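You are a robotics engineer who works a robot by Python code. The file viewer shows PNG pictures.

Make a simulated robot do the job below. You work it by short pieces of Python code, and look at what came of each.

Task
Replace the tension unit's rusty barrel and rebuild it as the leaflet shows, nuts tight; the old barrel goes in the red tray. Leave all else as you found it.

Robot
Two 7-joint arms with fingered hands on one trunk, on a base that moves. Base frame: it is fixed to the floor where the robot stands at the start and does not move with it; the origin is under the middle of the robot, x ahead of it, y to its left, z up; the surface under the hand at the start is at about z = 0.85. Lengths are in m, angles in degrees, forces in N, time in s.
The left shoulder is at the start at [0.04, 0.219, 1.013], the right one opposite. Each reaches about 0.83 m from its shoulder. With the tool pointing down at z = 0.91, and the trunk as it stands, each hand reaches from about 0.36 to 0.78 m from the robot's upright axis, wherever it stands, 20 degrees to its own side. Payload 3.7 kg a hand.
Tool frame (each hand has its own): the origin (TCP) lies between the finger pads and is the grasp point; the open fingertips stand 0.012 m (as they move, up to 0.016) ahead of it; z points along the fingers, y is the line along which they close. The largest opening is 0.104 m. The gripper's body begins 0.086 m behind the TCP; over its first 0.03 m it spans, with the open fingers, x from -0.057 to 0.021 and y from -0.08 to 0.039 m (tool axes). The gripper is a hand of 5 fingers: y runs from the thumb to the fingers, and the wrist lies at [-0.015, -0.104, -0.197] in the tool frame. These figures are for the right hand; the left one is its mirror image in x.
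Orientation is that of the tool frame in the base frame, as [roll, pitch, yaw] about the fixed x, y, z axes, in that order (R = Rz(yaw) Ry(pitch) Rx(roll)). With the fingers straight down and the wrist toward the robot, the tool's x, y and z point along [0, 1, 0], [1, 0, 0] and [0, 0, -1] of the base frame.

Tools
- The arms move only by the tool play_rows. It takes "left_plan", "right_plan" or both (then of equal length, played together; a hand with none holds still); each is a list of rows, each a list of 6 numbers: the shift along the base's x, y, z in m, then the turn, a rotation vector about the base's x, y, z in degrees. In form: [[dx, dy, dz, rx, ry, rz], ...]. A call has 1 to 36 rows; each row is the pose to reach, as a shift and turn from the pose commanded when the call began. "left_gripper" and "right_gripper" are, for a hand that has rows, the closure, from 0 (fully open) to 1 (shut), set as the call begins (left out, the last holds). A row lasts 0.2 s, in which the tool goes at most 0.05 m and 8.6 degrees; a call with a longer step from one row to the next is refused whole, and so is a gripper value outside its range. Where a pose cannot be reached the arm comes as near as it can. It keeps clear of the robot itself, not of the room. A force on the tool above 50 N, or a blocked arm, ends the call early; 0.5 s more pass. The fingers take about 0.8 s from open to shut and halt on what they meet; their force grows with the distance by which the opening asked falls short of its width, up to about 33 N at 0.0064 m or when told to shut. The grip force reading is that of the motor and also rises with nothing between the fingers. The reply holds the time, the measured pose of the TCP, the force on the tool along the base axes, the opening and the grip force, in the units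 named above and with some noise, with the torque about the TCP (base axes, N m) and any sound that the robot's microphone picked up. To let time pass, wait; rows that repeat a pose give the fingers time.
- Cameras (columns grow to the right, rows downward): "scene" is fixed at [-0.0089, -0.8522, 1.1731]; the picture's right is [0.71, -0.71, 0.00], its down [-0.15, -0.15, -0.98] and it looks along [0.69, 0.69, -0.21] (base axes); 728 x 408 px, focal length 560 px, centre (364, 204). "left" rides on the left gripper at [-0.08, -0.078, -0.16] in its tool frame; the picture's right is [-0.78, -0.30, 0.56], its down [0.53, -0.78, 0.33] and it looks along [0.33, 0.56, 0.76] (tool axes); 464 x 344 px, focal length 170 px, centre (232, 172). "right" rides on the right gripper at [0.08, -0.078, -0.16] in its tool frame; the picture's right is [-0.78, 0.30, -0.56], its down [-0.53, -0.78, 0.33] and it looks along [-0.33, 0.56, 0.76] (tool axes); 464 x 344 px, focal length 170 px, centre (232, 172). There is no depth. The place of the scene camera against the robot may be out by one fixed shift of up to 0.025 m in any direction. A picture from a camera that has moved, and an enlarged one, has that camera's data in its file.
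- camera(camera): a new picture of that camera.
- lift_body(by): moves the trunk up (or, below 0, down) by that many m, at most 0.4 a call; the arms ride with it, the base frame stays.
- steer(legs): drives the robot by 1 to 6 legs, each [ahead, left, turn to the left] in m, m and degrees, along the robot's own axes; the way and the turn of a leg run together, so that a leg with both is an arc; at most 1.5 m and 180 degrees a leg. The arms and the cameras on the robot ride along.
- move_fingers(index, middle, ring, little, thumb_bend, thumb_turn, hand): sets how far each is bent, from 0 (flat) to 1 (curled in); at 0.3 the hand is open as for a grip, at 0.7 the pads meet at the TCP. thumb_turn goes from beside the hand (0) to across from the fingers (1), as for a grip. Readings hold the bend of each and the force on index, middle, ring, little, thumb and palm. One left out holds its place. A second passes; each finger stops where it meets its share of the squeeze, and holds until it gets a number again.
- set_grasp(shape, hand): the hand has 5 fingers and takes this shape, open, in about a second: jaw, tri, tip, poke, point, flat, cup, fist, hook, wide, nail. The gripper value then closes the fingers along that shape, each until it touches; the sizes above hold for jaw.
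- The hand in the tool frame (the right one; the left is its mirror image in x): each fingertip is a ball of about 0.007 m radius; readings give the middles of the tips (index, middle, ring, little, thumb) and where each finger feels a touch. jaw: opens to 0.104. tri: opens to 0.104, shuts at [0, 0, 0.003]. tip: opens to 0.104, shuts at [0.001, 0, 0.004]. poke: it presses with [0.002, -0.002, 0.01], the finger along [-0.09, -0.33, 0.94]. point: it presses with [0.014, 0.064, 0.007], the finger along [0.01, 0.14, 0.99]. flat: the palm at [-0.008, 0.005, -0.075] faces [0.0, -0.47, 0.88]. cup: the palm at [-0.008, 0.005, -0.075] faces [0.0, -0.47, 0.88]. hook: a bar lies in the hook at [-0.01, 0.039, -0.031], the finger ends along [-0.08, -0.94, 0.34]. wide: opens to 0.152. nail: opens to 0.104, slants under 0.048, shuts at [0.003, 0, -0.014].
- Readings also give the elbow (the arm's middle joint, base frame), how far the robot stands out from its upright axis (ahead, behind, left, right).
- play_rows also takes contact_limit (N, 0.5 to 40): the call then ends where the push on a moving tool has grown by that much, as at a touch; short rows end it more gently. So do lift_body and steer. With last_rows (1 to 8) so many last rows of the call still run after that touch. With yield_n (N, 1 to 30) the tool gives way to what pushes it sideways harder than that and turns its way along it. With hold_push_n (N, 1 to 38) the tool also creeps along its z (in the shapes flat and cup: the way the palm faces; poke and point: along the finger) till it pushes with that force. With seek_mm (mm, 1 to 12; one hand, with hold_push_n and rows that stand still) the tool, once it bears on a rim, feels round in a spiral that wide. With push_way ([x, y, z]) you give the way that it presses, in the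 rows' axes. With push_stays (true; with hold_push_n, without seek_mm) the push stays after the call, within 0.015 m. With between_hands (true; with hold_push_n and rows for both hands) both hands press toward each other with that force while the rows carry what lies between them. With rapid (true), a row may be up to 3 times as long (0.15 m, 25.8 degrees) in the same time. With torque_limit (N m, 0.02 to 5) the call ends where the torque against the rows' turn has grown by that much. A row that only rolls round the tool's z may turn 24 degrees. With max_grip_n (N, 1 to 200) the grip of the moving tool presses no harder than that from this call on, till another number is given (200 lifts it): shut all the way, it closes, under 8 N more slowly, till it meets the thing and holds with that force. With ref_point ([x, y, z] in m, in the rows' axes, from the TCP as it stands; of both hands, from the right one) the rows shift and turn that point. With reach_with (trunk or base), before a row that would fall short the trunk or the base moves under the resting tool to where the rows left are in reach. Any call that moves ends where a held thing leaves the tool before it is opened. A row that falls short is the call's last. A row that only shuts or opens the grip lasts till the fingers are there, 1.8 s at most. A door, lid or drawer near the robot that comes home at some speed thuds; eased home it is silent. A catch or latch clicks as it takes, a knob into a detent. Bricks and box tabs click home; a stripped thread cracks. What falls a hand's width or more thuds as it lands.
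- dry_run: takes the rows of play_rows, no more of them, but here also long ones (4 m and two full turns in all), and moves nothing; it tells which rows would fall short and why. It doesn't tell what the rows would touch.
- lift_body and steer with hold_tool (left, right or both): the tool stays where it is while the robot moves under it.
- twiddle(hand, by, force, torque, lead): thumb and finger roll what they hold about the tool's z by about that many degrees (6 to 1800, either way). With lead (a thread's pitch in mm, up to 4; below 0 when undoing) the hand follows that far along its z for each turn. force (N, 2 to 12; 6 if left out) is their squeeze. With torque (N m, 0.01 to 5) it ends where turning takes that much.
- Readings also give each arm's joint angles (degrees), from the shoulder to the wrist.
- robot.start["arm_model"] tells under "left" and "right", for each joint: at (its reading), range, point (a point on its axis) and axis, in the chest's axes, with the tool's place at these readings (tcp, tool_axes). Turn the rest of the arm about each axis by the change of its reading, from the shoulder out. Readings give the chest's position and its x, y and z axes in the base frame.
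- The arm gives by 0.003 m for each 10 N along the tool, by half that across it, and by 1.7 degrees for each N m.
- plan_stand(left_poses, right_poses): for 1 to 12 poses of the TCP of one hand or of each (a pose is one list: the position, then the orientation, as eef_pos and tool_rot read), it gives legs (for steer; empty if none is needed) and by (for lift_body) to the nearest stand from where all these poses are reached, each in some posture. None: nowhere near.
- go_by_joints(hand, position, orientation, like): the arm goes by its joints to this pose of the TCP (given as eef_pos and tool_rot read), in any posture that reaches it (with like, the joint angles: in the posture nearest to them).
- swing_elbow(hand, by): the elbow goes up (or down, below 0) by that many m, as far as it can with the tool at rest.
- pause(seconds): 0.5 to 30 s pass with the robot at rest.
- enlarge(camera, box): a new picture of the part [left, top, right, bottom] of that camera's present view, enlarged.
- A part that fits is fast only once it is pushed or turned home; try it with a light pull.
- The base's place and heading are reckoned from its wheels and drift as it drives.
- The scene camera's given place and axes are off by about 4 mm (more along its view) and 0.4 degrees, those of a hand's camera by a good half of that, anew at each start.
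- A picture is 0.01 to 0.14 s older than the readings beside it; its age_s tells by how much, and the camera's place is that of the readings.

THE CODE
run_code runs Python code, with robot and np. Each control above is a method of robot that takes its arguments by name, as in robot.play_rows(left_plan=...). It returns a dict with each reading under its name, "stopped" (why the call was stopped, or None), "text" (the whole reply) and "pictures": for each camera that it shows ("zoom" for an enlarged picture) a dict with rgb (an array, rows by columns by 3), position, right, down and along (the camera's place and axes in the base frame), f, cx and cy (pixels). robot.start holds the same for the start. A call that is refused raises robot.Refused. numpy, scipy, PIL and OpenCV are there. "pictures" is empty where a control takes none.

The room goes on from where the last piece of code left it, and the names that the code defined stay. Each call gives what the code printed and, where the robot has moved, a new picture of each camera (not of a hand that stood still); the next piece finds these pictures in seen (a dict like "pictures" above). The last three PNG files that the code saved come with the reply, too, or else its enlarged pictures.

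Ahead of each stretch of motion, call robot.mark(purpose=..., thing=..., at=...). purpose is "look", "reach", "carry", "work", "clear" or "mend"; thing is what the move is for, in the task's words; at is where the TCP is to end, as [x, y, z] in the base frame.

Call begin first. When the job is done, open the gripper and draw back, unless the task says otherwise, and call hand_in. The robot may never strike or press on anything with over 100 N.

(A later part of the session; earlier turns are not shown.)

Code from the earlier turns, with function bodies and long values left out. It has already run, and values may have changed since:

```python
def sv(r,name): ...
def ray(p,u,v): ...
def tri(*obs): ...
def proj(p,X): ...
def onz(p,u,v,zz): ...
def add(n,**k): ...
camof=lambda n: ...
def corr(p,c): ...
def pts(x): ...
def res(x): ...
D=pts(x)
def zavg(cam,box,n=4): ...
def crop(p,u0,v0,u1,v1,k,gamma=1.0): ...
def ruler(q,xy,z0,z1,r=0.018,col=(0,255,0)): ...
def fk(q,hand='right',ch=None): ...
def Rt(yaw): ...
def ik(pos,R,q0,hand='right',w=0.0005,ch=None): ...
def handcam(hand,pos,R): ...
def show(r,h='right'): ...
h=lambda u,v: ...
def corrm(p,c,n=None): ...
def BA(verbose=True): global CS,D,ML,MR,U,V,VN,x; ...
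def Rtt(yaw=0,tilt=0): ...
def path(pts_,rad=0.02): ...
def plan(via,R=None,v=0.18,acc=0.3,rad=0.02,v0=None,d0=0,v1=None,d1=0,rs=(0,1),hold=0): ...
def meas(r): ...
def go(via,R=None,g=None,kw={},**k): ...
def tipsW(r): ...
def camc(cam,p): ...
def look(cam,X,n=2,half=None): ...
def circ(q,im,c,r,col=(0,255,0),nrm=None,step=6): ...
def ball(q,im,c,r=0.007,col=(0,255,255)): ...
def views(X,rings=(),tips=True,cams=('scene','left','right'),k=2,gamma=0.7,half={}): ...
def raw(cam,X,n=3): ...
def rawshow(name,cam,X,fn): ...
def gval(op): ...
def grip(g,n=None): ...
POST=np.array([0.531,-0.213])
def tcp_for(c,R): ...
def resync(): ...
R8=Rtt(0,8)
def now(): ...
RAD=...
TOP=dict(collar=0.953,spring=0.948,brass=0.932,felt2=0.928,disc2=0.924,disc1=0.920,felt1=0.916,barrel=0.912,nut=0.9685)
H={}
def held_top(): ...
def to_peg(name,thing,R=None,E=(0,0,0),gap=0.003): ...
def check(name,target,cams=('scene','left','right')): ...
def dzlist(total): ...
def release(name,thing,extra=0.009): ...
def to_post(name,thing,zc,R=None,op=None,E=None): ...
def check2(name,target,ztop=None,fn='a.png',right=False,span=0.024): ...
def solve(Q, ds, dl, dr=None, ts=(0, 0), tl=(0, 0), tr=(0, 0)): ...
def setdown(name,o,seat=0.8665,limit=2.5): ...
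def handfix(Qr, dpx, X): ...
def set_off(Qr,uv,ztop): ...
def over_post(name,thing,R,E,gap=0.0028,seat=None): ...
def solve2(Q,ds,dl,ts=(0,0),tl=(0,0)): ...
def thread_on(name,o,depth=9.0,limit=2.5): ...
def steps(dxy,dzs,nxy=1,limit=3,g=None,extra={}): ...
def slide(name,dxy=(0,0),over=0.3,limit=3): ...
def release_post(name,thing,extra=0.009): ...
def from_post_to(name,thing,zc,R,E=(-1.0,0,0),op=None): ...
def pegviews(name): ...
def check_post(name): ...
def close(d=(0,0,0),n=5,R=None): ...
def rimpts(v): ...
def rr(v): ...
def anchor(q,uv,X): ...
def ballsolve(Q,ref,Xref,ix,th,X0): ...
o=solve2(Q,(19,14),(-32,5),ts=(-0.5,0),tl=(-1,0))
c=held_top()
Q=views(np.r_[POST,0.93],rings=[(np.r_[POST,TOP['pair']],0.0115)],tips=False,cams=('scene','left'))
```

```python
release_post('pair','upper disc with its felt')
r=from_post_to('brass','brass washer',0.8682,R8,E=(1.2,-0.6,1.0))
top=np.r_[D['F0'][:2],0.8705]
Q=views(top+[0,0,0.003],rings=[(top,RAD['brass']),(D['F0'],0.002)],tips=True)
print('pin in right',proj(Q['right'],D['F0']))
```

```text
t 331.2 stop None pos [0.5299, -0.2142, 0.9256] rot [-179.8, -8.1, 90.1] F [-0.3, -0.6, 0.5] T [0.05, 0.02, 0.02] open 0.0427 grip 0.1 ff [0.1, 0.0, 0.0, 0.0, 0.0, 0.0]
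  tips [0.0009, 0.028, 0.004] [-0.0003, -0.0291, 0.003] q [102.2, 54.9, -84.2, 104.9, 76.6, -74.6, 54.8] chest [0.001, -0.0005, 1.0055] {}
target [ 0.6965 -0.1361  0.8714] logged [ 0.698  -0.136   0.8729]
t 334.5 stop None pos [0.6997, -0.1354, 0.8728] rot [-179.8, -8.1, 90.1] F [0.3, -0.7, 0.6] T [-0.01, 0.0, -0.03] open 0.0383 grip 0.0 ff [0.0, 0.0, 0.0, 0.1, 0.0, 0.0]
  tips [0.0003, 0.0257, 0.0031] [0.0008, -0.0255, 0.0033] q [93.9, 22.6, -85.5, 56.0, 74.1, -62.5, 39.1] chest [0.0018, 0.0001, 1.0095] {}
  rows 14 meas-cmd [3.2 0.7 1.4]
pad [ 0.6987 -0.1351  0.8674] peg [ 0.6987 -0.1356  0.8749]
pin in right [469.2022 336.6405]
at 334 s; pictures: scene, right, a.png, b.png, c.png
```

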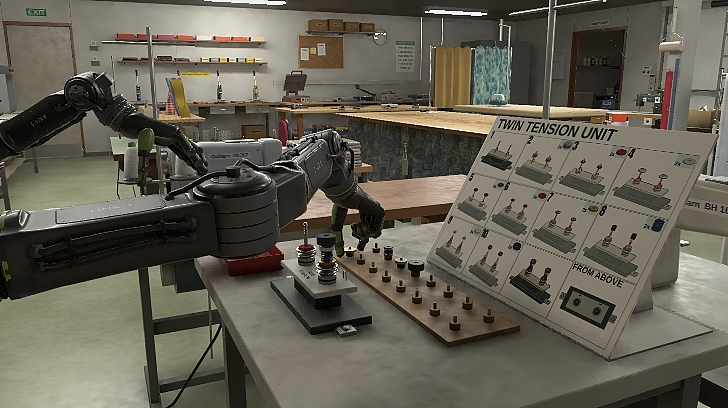

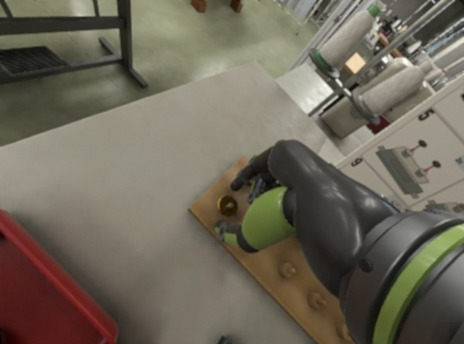

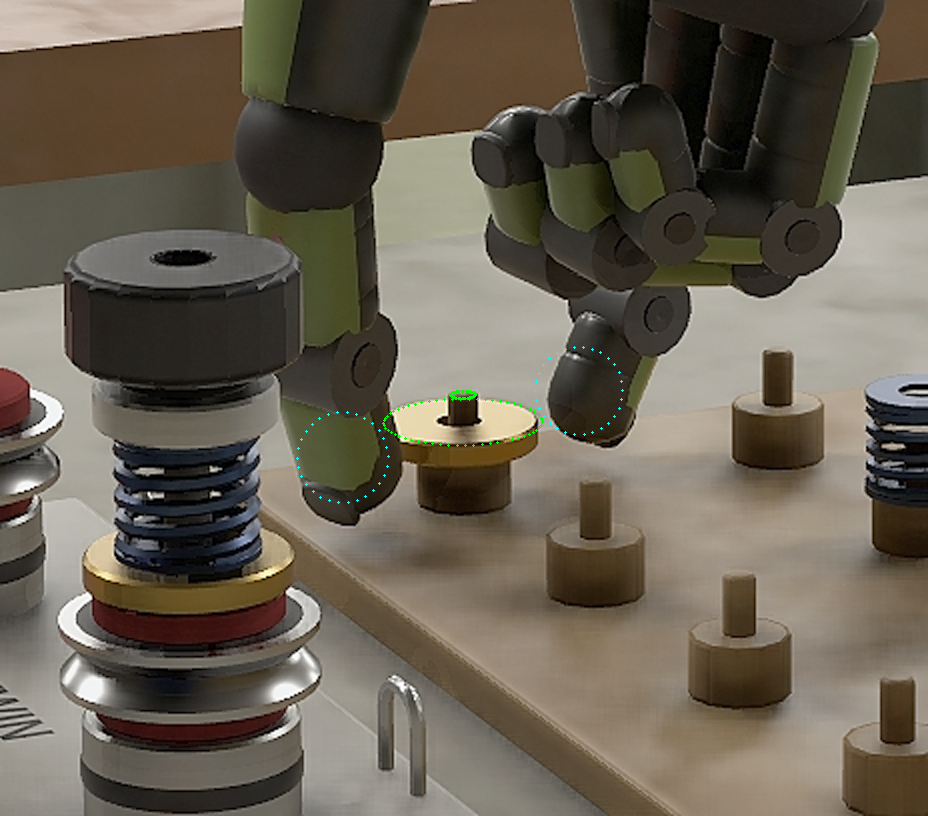

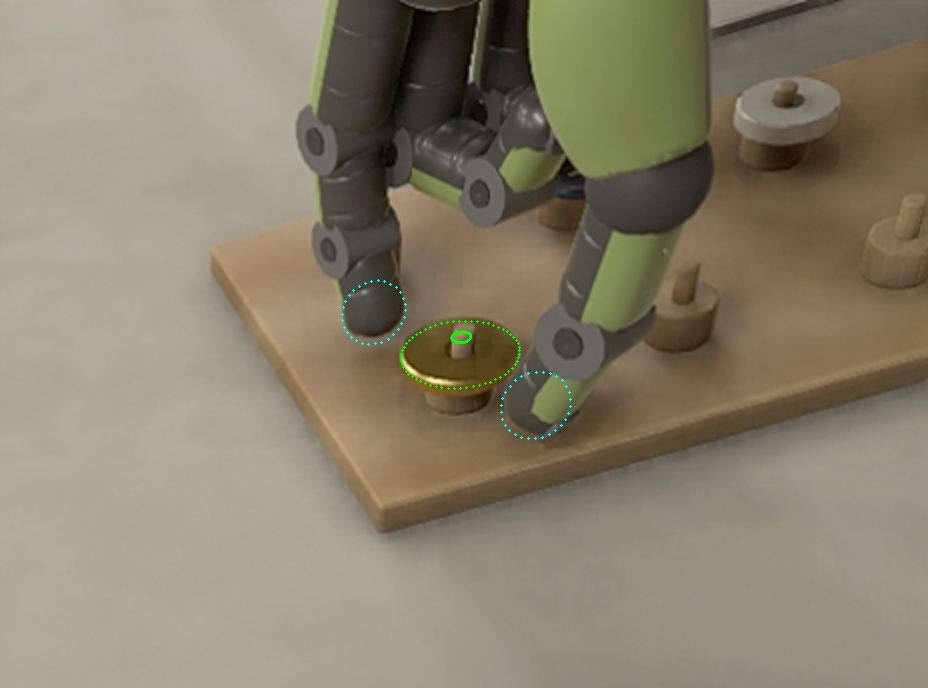

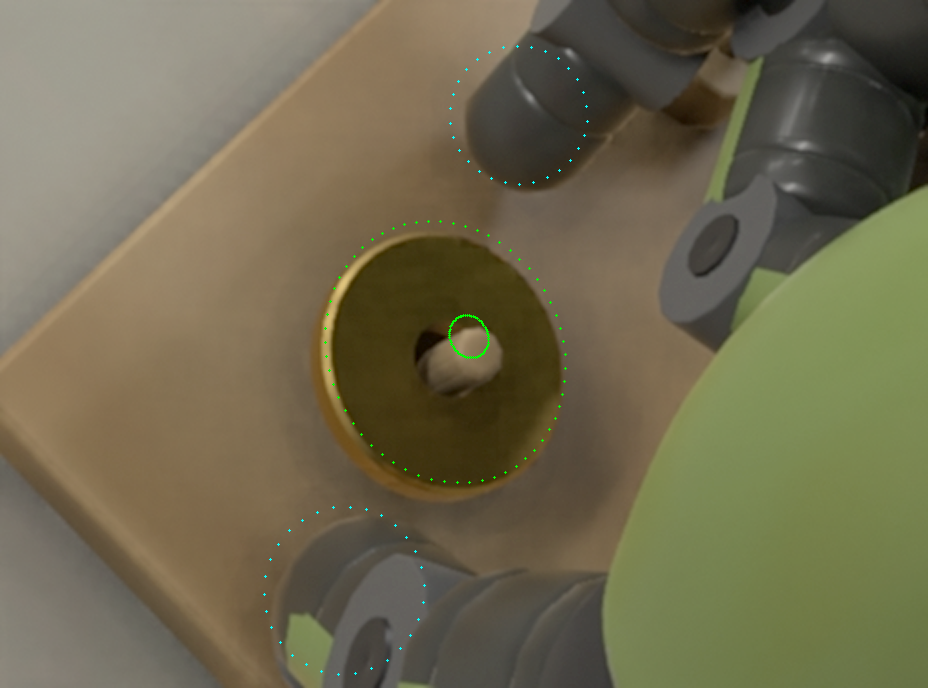

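```python
m=ballsolve(Q,{'scene':(461,421),'right':(447,360),'left':(461,350)},top,{'scene':(590,400),'right':(531,126),'left':(372,308)},{'scene':(352,462),'right':(360,604),'left':(540,397)},top)
d=np.array([-m[0]+0.7,-m[1]-0.6,np.clip(-1.3-m[2],-1.2,1.0)]);print(d)
assert np.abs(d).max()<3.5
r=close(d,n=4)
print(now()[0])
Q=views(top+[0,0,0.003],rings=[(top,RAD['brass']),(D['F0'],0.002)],tips=False,cams=('scene','right'))
```

```text
index [28.5135 -0.4913 -2.3784] [0.3 0.5 0.5] thumb [-23.6956  -0.381   -1.2509] [0.2 0.1 0.2] mid [ 2.409  -0.4362 -1.8146]
[-1.709  -0.1638  0.5146]
t 335.7 stop None pos [0.6963, -0.1352, 0.8732] rot [-179.8, -8.1, 90.1] F [0.5, 0.2, 0.7] T [0.04, 0.0, -0.01] open 0.021 grip 4.1 ff [1.8, 0.1, 0.1, 0.0, 1.8, 0.0]
  tips [0.0003, 0.0157, 0.0037] [0.0003, -0.0192, 0.0036] q [94.0, 23.1, -85.5, 56.9, 73.9, -62.7, 39.6] chest [0.0018, 0.0002, 1.0095] {'right_touch': [[0.0004, 0.011, 0.0047], None, None, None, [0.0004, -0.0118, 0.0024]]}
  mean force [0.35, -0.02, 0.6]
[ 0.6954 -0.1369  0.8723]
at 336 s; pictures: scene, right, a.png, b.png
```

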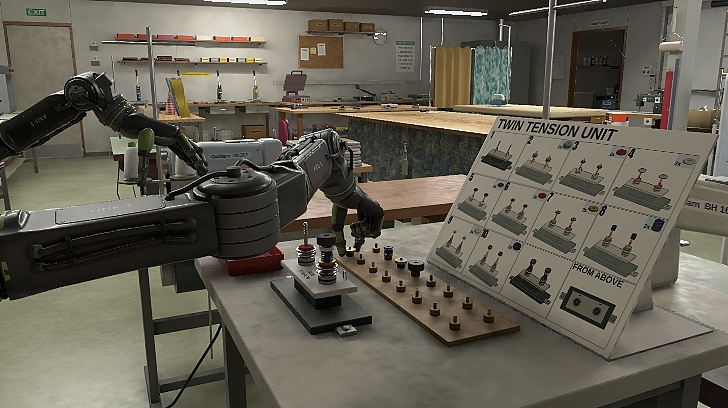

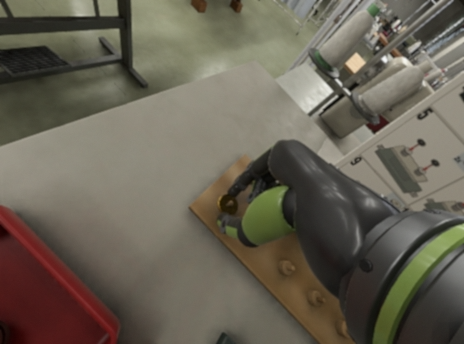

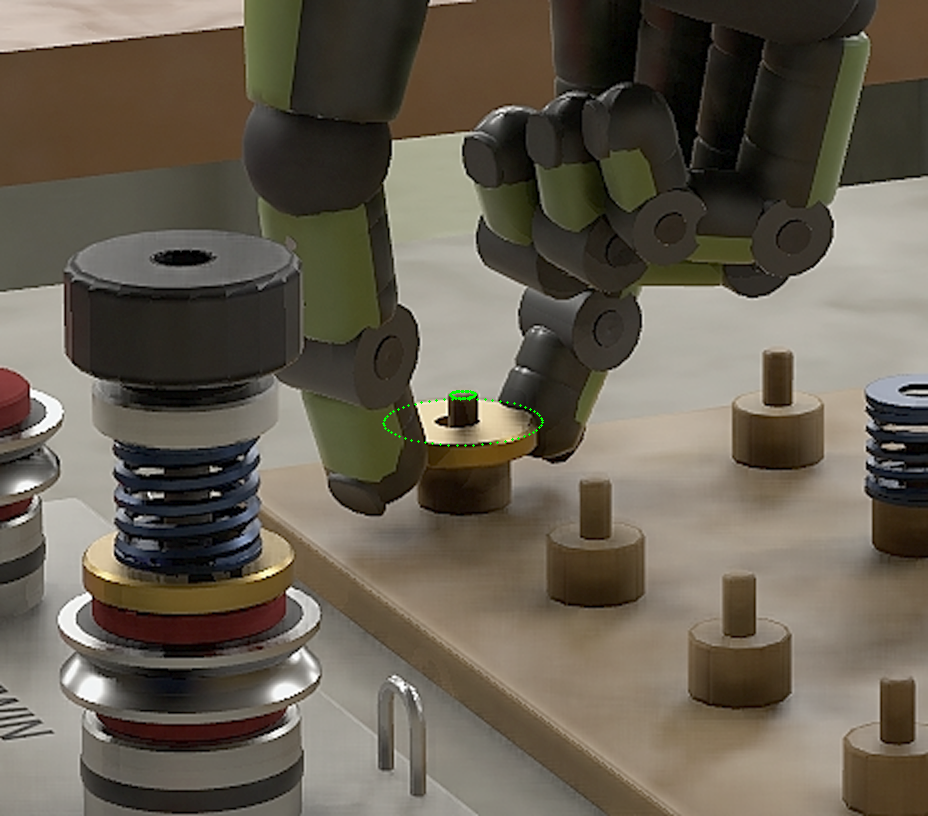

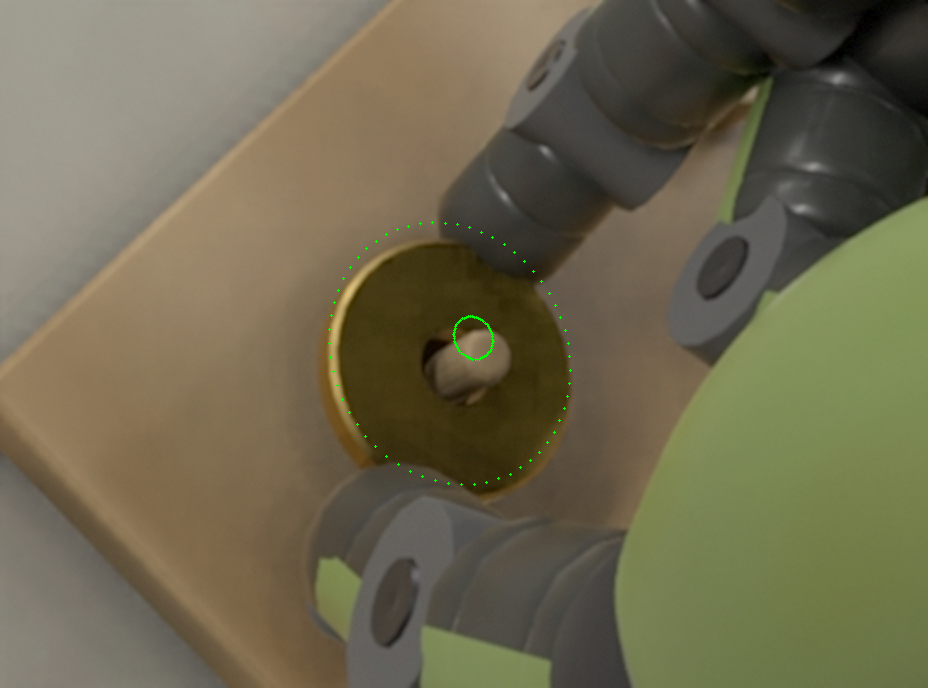

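```python
set_off(Q['right'],(455,369),0.8705)
r=over_post('brass','brass washer',R8,(0.5,-0.4,-0.3),gap=0.003)
Q=check_post('brass')
```

```text
part top in tool [0.1767 1.6437 1.8291]
t 338.4 stop None pos [0.5303, -0.2149, 0.9754] rot [-179.8, -8.1, 90.1] F [-1.0, -0.2, -0.2] T [0.0, 0.03, 0.01] open 0.0193 grip 4.2 ff [3.5, 0.0, 0.1, 0.1, 3.5, 0.1]
  tips [0.0015, 0.0158, 0.0046] [0.0, -0.018, 0.0026] q [105.9, 52.7, -80.5, 100.8, 80.5, -80.2, 51.9] chest [0.0031, 0.0005, 1.0074] {'right_touch': [[-0.0001, 0.0115, 0.0041], None, None, None, [-0.0007, -0.0121, 0.0026]]}
  rows 13 meas-cmd [ 1.4 -1.9 -0.2]
predicted top - post tip [ 0.4692 -0.6114  6.9652]
at 338 s; pictures: scene, right, a.png, b.png, c.png
```

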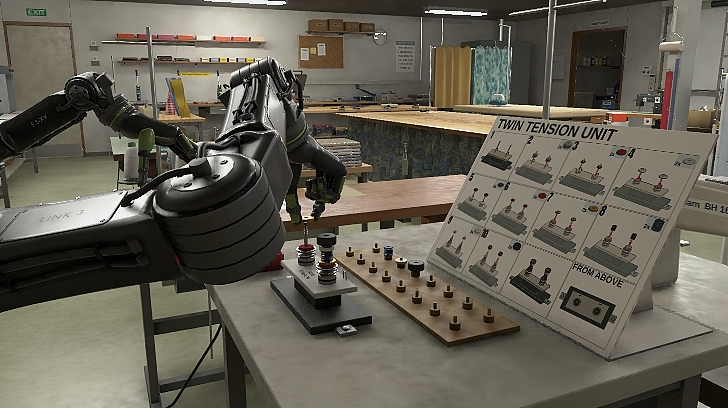

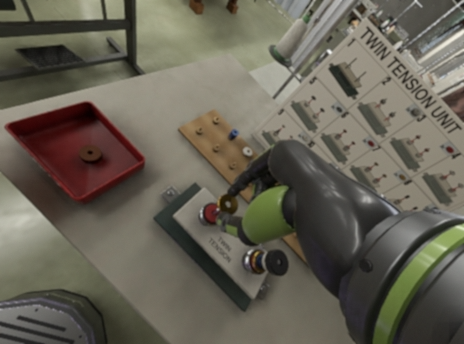

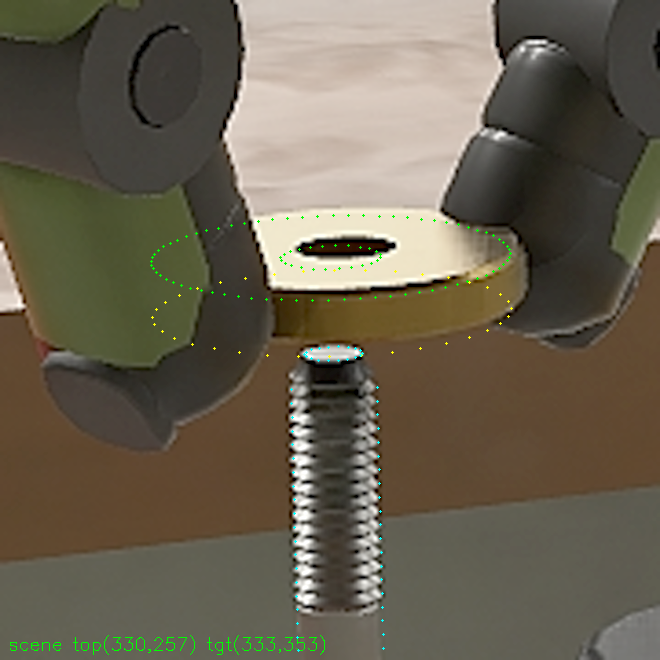

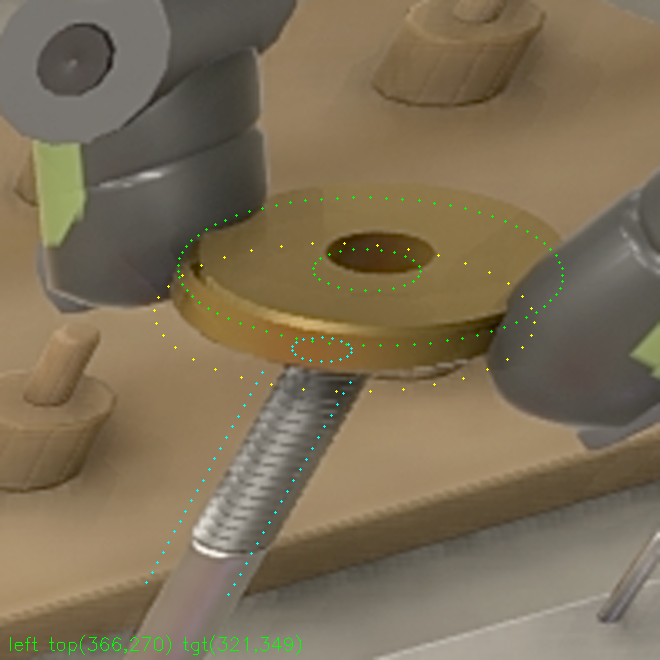

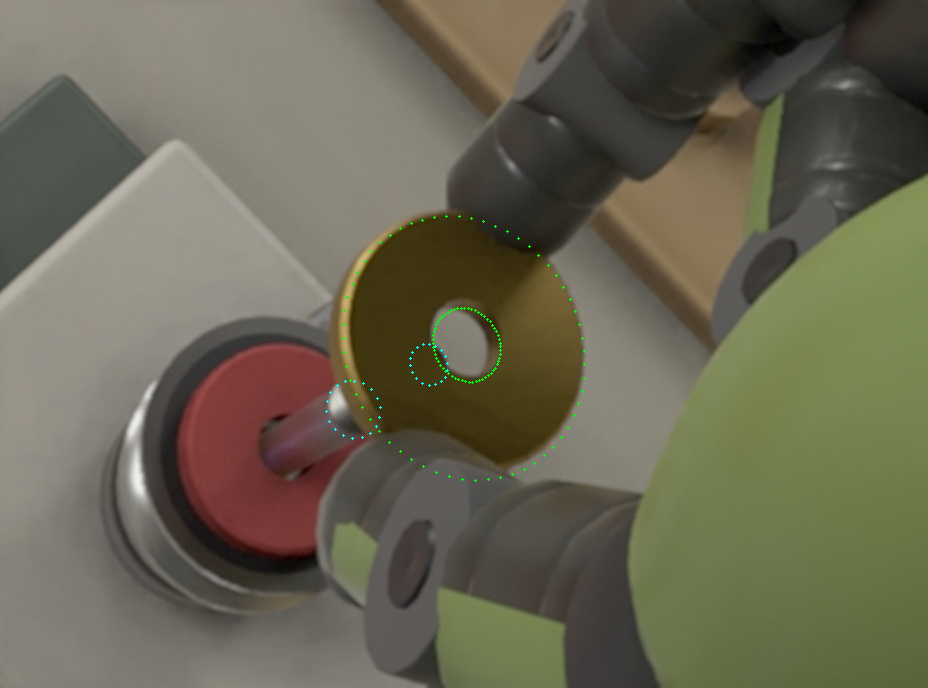

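```python
o=solve2(Q,(16,-11),(14,-18),ts=(-0.5,0),tl=(20,0))
r=thread_on('brass',o,depth=9.0)
c=held_top();print(c)
ok=r['stopped'] is None and abs(r['right_mean force'][2])<1.2
if ok:
    f=np.array(r['right_mean force'][:2]);dxy=np.clip(f*0.6,-0.6,0.6)*(np.abs(f)>0.35)
    r=slide('brass',dxy=tuple(dxy),over=0.3,limit=2.5)
print(held_top())
Q=views(np.r_[POST,0.935],rings=[(np.r_[POST,TOP['brass']],0.0125)],tips=False,cams=('scene','left'))
```

```text
offset mm [ 1.2029 -0.3715  0.646 ]
gap 3.6112002798152076
t 340.6 stop None pos [0.5295, -0.2133, 0.9631] rot [-179.8, -8.1, 90.1] F [0.5, -1.0, 0.4] T [0.0, 0.02, 0.02] open 0.0193 grip 4.0 ff [3.6, 0.1, 0.0, 0.0, 3.2, 0.0]
  tips [0.0015, 0.0158, 0.0046] [0.0, -0.018, 0.0026] q [104.6, 53.3, -80.8, 102.3, 79.3, -79.2, 52.9] chest [0.003, 0.0005, 1.0074] {'right_touch': [[-0.0002, 0.0111, 0.0043], None, None, None, [0.0009, -0.0119, 0.0031]]}
  moved [ -0.8   1.6 -12.3] asked [ -1.2   0.4 -12.6] [0.03, 0.07, -0.62]
[ 0.5292 -0.2132  0.9623]
t 342.7 stop None pos [0.5301, -0.2132, 0.9351] rot [-179.8, -8.1, 90.1] F [0.4, -0.9, 1.4] T [0.0, -0.03, 0.0] open 0.0196 grip 3.8 ff [5.2, 0.0, 0.1, 0.1, 3.7, 0.1]
  tips [0.0002, 0.0175, 0.0044] [0.0005, -0.0185, 0.0036] q [103.6, 54.5, -84.3, 104.4, 77.6, -75.4, 54.6] chest [0.002, -0.0002, 1.005] {'right_touch': [[0.0002, 0.0129, 0.0061], None, None, None, [0.0014, -0.0117, 0.002]]}
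  moved [  0.6   0.1 -28. ] asked [  0.    0.  -29.8] None
[ 0.5296 -0.2139  0.9323]
at 343 s; pictures: scene, right, a.png, b.png
```

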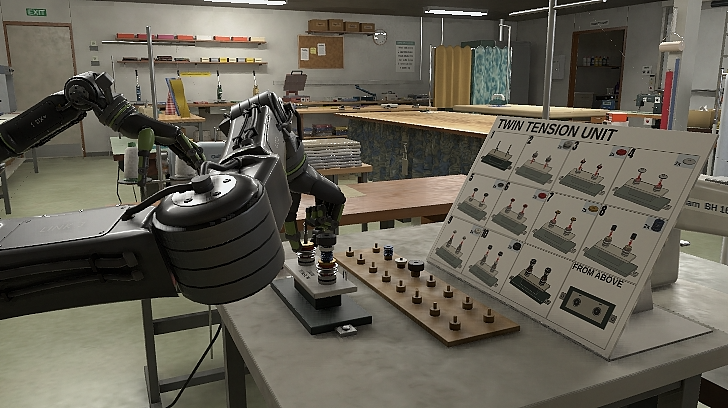

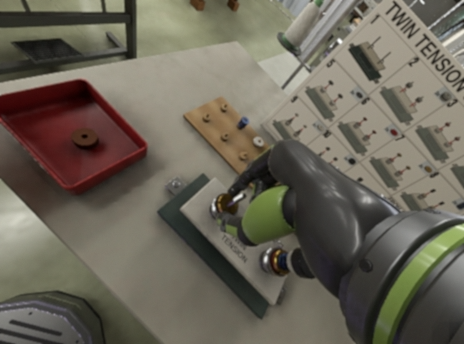

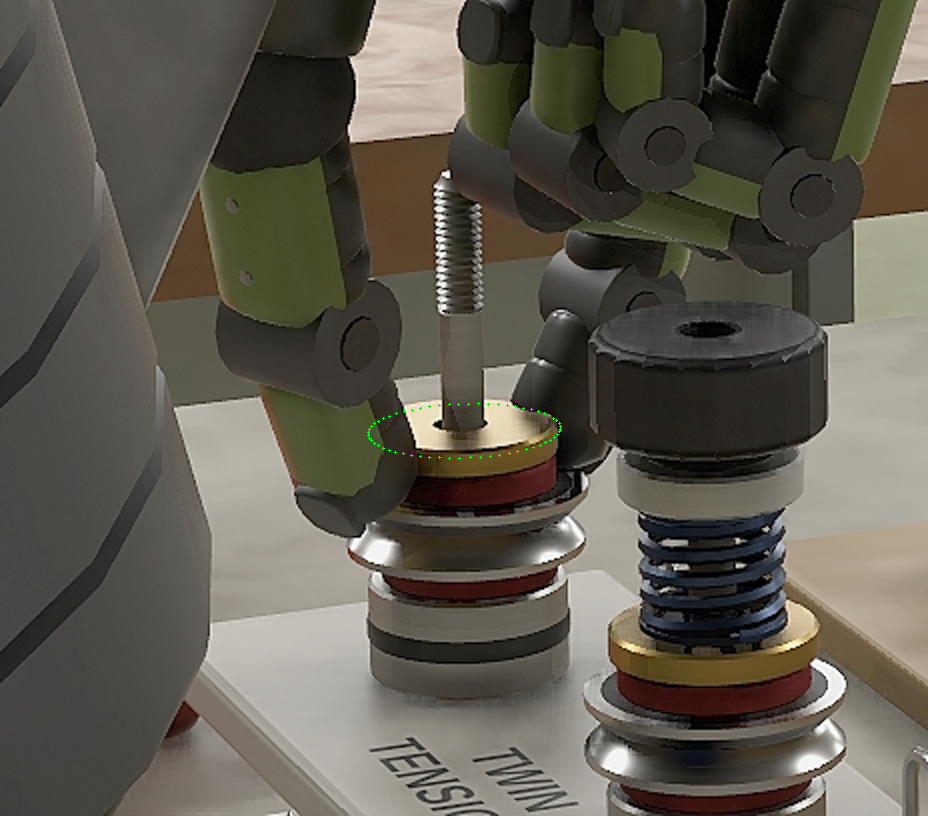

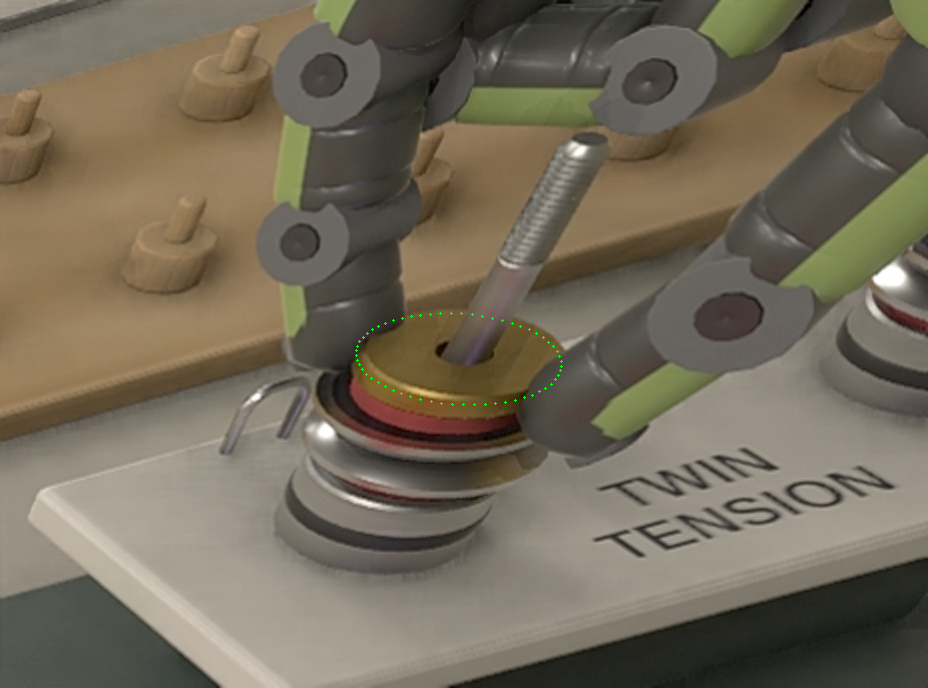

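```python
release_post('brass','brass washer')
r=from_post_to('spring','spring',0.8762,R8,E=(2.0,-0.6,0.5))
top=np.r_[D['B1'][:2],0.8825]
Q=views(top+[0,0,-0.003],rings=[(top,RAD['spring']),(top,0.0035)],tips=True)
print('top in right',proj(Q['right'],top))
```

```text
t 344.0 stop None pos [0.5296, -0.213, 0.9336] rot [-179.7, -8.1, 90.1] F [0.5, 0.1, -0.4] T [0.01, -0.01, 0.02] open 0.0371 grip 0.1 ff [0.0, 0.0, 0.0, 0.0, 0.1, 0.1]
  tips [0.0005, 0.0255, 0.0035] [0.0002, -0.0265, 0.0032] q [103.5, 54.6, -84.3, 104.5, 77.6, -75.4, 54.6] chest [0.0022, -0.0002, 1.005] {}
target [ 0.7302 -0.2022  0.8799] logged [ 0.7311 -0.2035  0.8801]
t 347.6 stop None pos [0.7337, -0.2033, 0.8817] rot [-179.8, -8.1, 90.1] F [0.4, 0.1, -0.4] T [-0.03, 0.0, -0.05] open 0.0311 grip 0.1 ff [0.0, 0.0, 0.0, 0.0, 0.0, 0.0]
  tips [-0.0002, 0.0208, 0.0041] [0.0002, -0.0238, 0.0026] q [93.7, 20.1, -80.4, 37.0, 79.3, -61.9, 20.0] chest [0.0024, -0.0001, 1.0075] {}
  rows 14 meas-cmd [ 3.5 -1.1  1.8]
pad [ 0.7318 -0.202   0.8755] peg [ 0.7332 -0.2017  0.8749]
top in right [475.7483 333.0363]
at 348 s; pictures: scene, right, a.png, b.png, c.png
```

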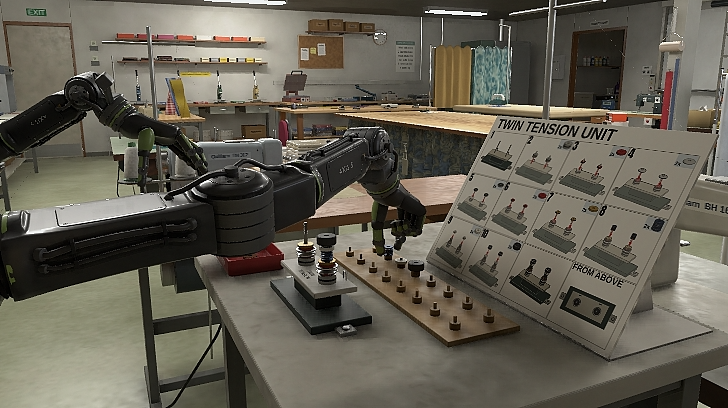

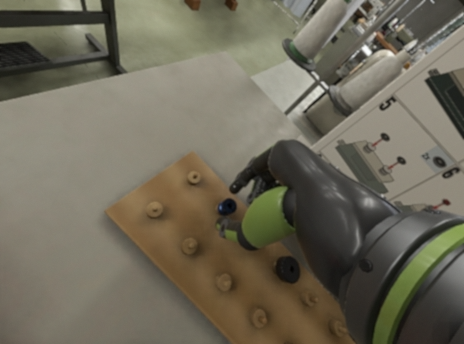

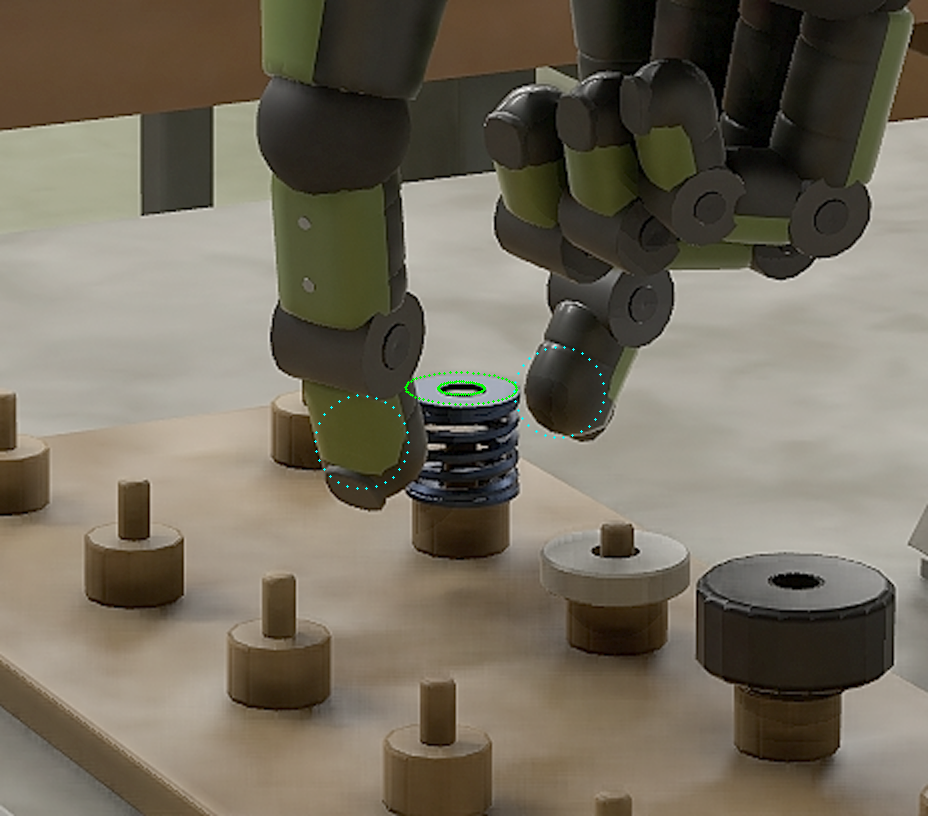

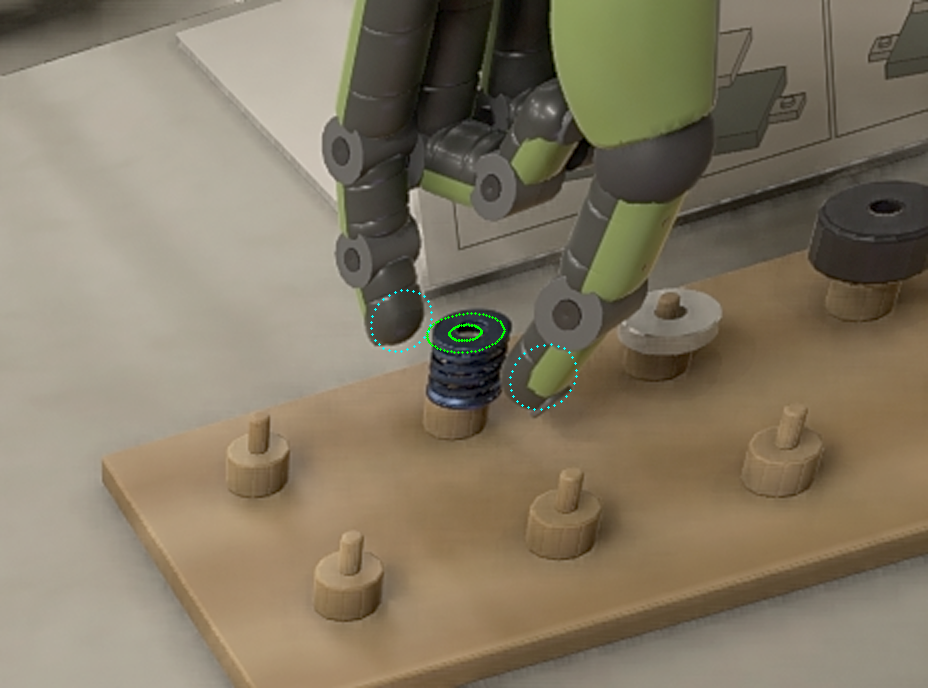

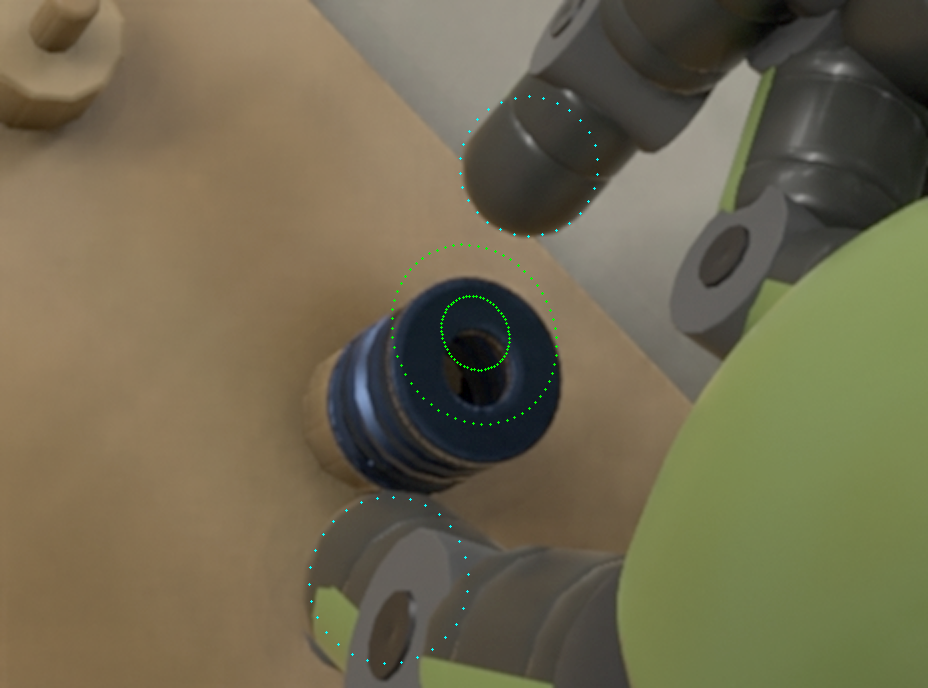

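```python
m=ballsolve(Q,{'scene':(462,389),'right':(478,368),'left':(470,331)},top,{'scene':(567,394),'right':(529,172),'left':(394,318)},{'scene':(378,448),'right':(391,579),'left':(535,377)},top)
d=np.array([-m[0]+0.9,-m[1]-0.5,np.clip(-6-m[2],-1.2,1.0)]);print(d)
assert np.abs(d).max()<3.5
r=close(d,n=4)
print(now()[0])
Q=views(top+[0,0,-0.003],rings=[(top,RAD['spring']),(top,0.0035)],tips=False,cams=('scene','right'))
```

```text
index [24.2135 -0.2622 -5.6258] [0.3 0.  0.3] thumb [-19.7536  -0.7523  -4.9229] [0.1 0.3 0.2] mid [ 2.23   -0.5073 -5.2744]
[-1.33    0.0073 -0.7256]
t 348.9 stop None pos [0.7312, -0.2031, 0.8805] rot [-179.8, -8.1, 90.0] F [-0.1, 0.2, 0.1] T [-0.01, 0.0, 0.01] open 0.0161 grip 3.9 ff [3.0, 0.0, 0.1, 0.0, 3.1, 0.1]
  tips [0.0006, 0.0135, 0.0045] [-0.0004, -0.0147, 0.0011] q [93.6, 20.7, -80.5, 38.1, 79.0, -61.9, 20.7] chest [0.0024, -0.0001, 1.0075] {'right_touch': [[-0.0001, 0.0067, 0.0038], None, None, None, [0.0005, -0.0082, 0.0033]]}
  mean force [-0.12, 0.08, 0.07]
[ 0.7294 -0.2036  0.8808]
at 349 s; pictures: scene, right, a.png, b.png
```

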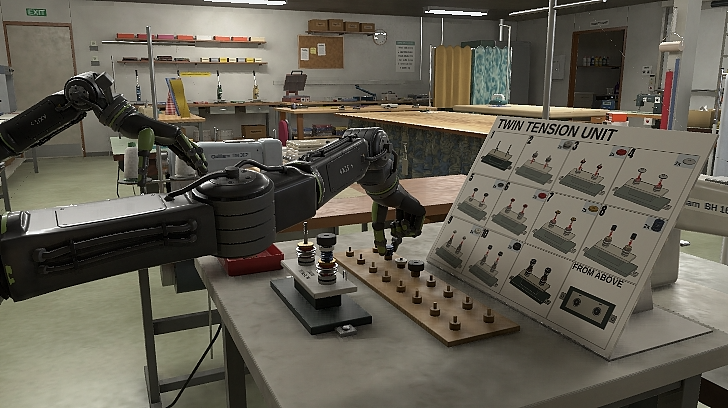

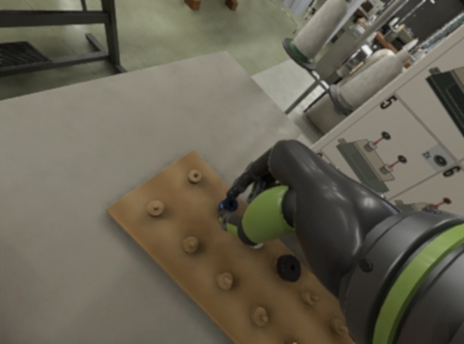

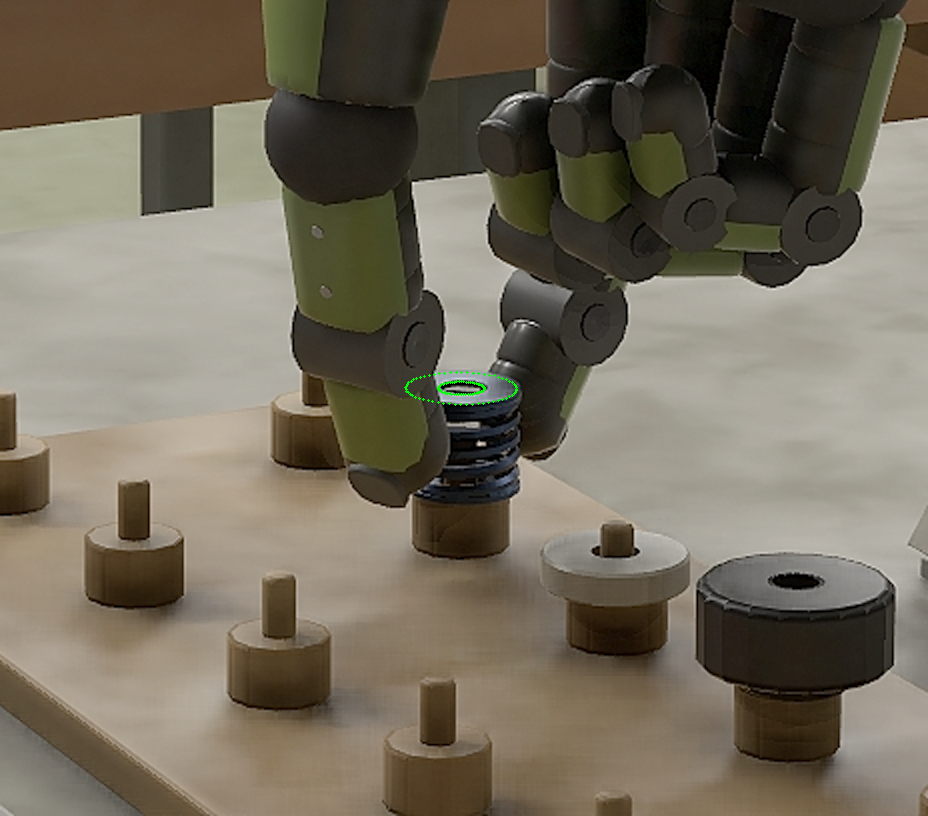

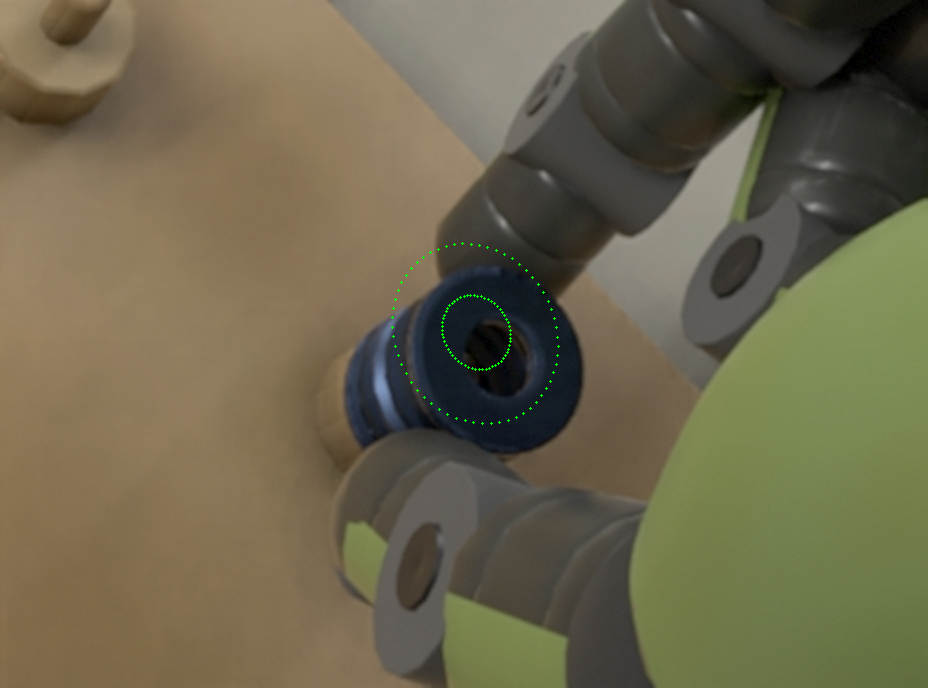

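```python
set_off(Q['right'],(498,358),0.8825)
r=over_post('spring','spring',R8,(1.2,-0.5,0.2),gap=0.003)
Q=check_post('spring')
```

```text
part top in tool [-0.628   2.461  -1.8038]
t 351.9 stop None pos [0.5295, -0.2124, 0.9856] rot [-179.8, -8.1, 90.0] F [-0.5, 0.0, 0.4] T [-0.02, 0.01, -0.05] open 0.0145 grip 4.0 ff [3.3, 0.1, 0.0, 0.0, 3.3, 0.0]
  tips [0.0006, 0.0135, 0.0045] [-0.0004, -0.0147, 0.0011] q [108.1, 52.1, -81.5, 100.1, 81.8, -80.8, 52.0] chest [0.0022, 0.0014, 1.0053] {'right_touch': [[0.0004, 0.0081, 0.0038], None, None, None, [0.0011, -0.0093, 0.0024]]}
  rows 14 meas-cmd [ 2.2 -0.8  2. ]
predicted top - post tip [-1.7627  0.0592 19.8605]
at 352 s; pictures: scene, right, a.png, b.png, c.png
```

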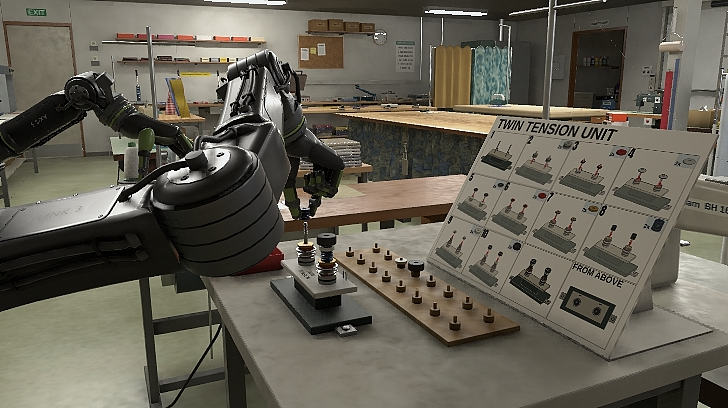

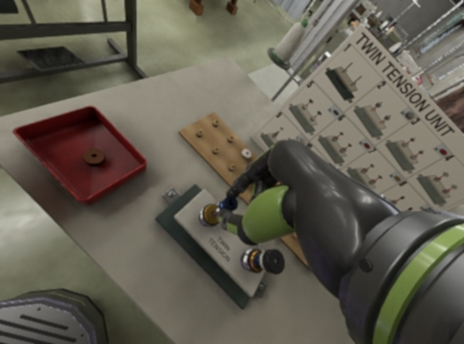

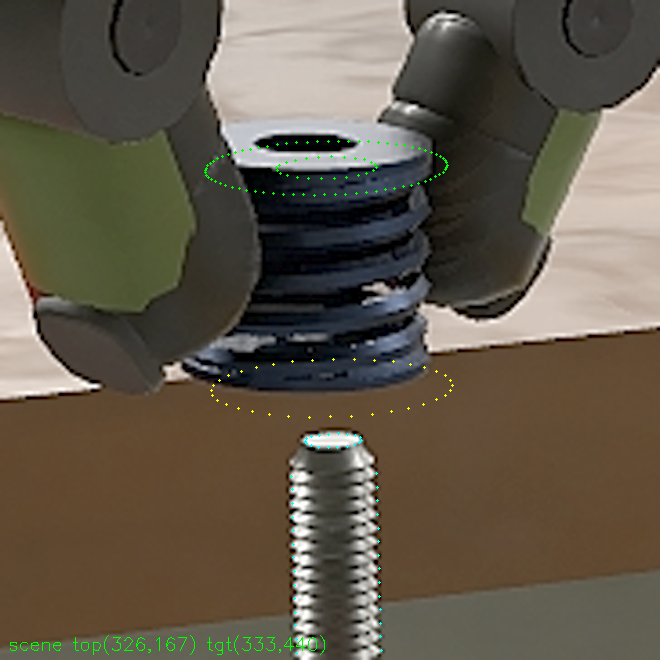

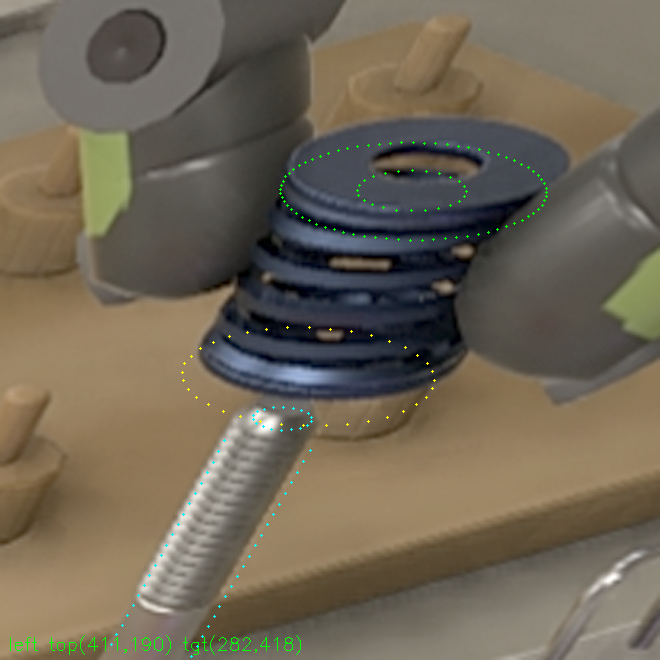

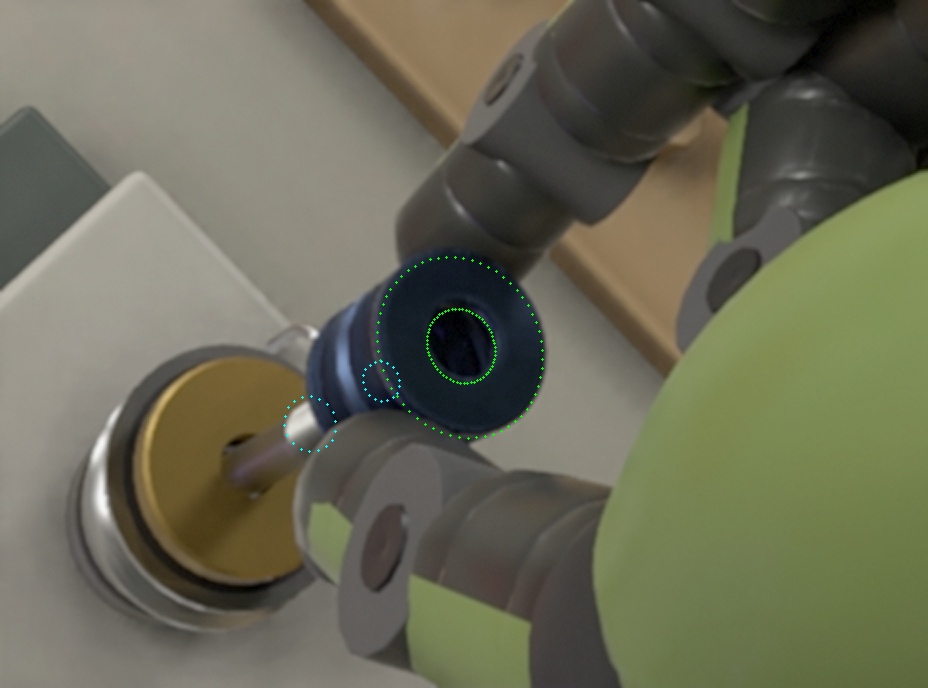

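```python
o=solve2(Q,(-25,-26),(17,-26),ts=(-0.5,0),tl=(-7,0))
r=thread_on('spring',o,depth=12.0)
c=held_top();print(c)
ok=r['stopped'] is None and abs(r['right_mean force'][2])<1.2
if ok:
    f=np.array(r['right_mean force'][:2]);dxy=np.clip(f*0.6,-0.6,0.6)*(np.abs(f)>0.35)
    r=slide('spring',dxy=tuple(dxy),over=0.0,limit=2.5)
print(held_top())
Q=views(np.r_[POST,0.945],rings=[(np.r_[POST,TOP['spring']],0.0085)],tips=False,cams=('scene','left'))
```

```text
offset mm [-1.0725  1.3378  1.8443]
gap 5.70477093931121
t 354.6 stop None pos [0.5302, -0.2139, 0.9674] rot [-179.8, -8.1, 90.1] F [0.9, -0.5, -0.7] T [0.0, 0.0, -0.01] open 0.0147 grip 4.0 ff [3.7, 0.1, 0.1, 0.1, 3.6, 0.0]
  tips [0.0009, 0.0119, 0.0043] [0.0006, -0.0156, 0.0024] q [106.0, 53.2, -82.0, 101.6, 80.3, -78.9, 52.5] chest [0.0022, 0.0015, 1.0053] {'right_touch': [[0.0012, 0.0071, 0.0041], None, None, None, [0.0017, -0.0091, 0.0032]]}
  moved [  0.7  -1.5 -18.2] asked [  1.1  -1.3 -17.7] [0.44, 0.14, -0.11]
[ 0.5307 -0.2154  0.9677]
t 356.4 stop None pos [0.5303, -0.2139, 0.9455] rot [-179.8, -8.1, 90.1] F [0.3, 0.5, 1.0] T [-0.04, 0.0, -0.01] open 0.0147 grip 4.1 ff [3.8, 0.1, 0.1, 0.1, 3.7, 0.0]
  tips [0.0009, 0.0119, 0.0043] [0.0006, -0.0156, 0.0024] q [103.6, 54.1, -82.6, 103.5, 78.2, -76.9, 53.7] chest [0.0021, 0.0015, 1.0053] {'right_touch': [[0.0006, 0.0066, 0.0035], None, None, None, [0.001, -0.009, 0.0034]]}
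  moved [  0.1   0.  -21.9] asked [  0.3   0.  -22.5] None
[ 0.5314 -0.2145  0.9462]
at 356 s; pictures: scene, right, a.png, b.png
```

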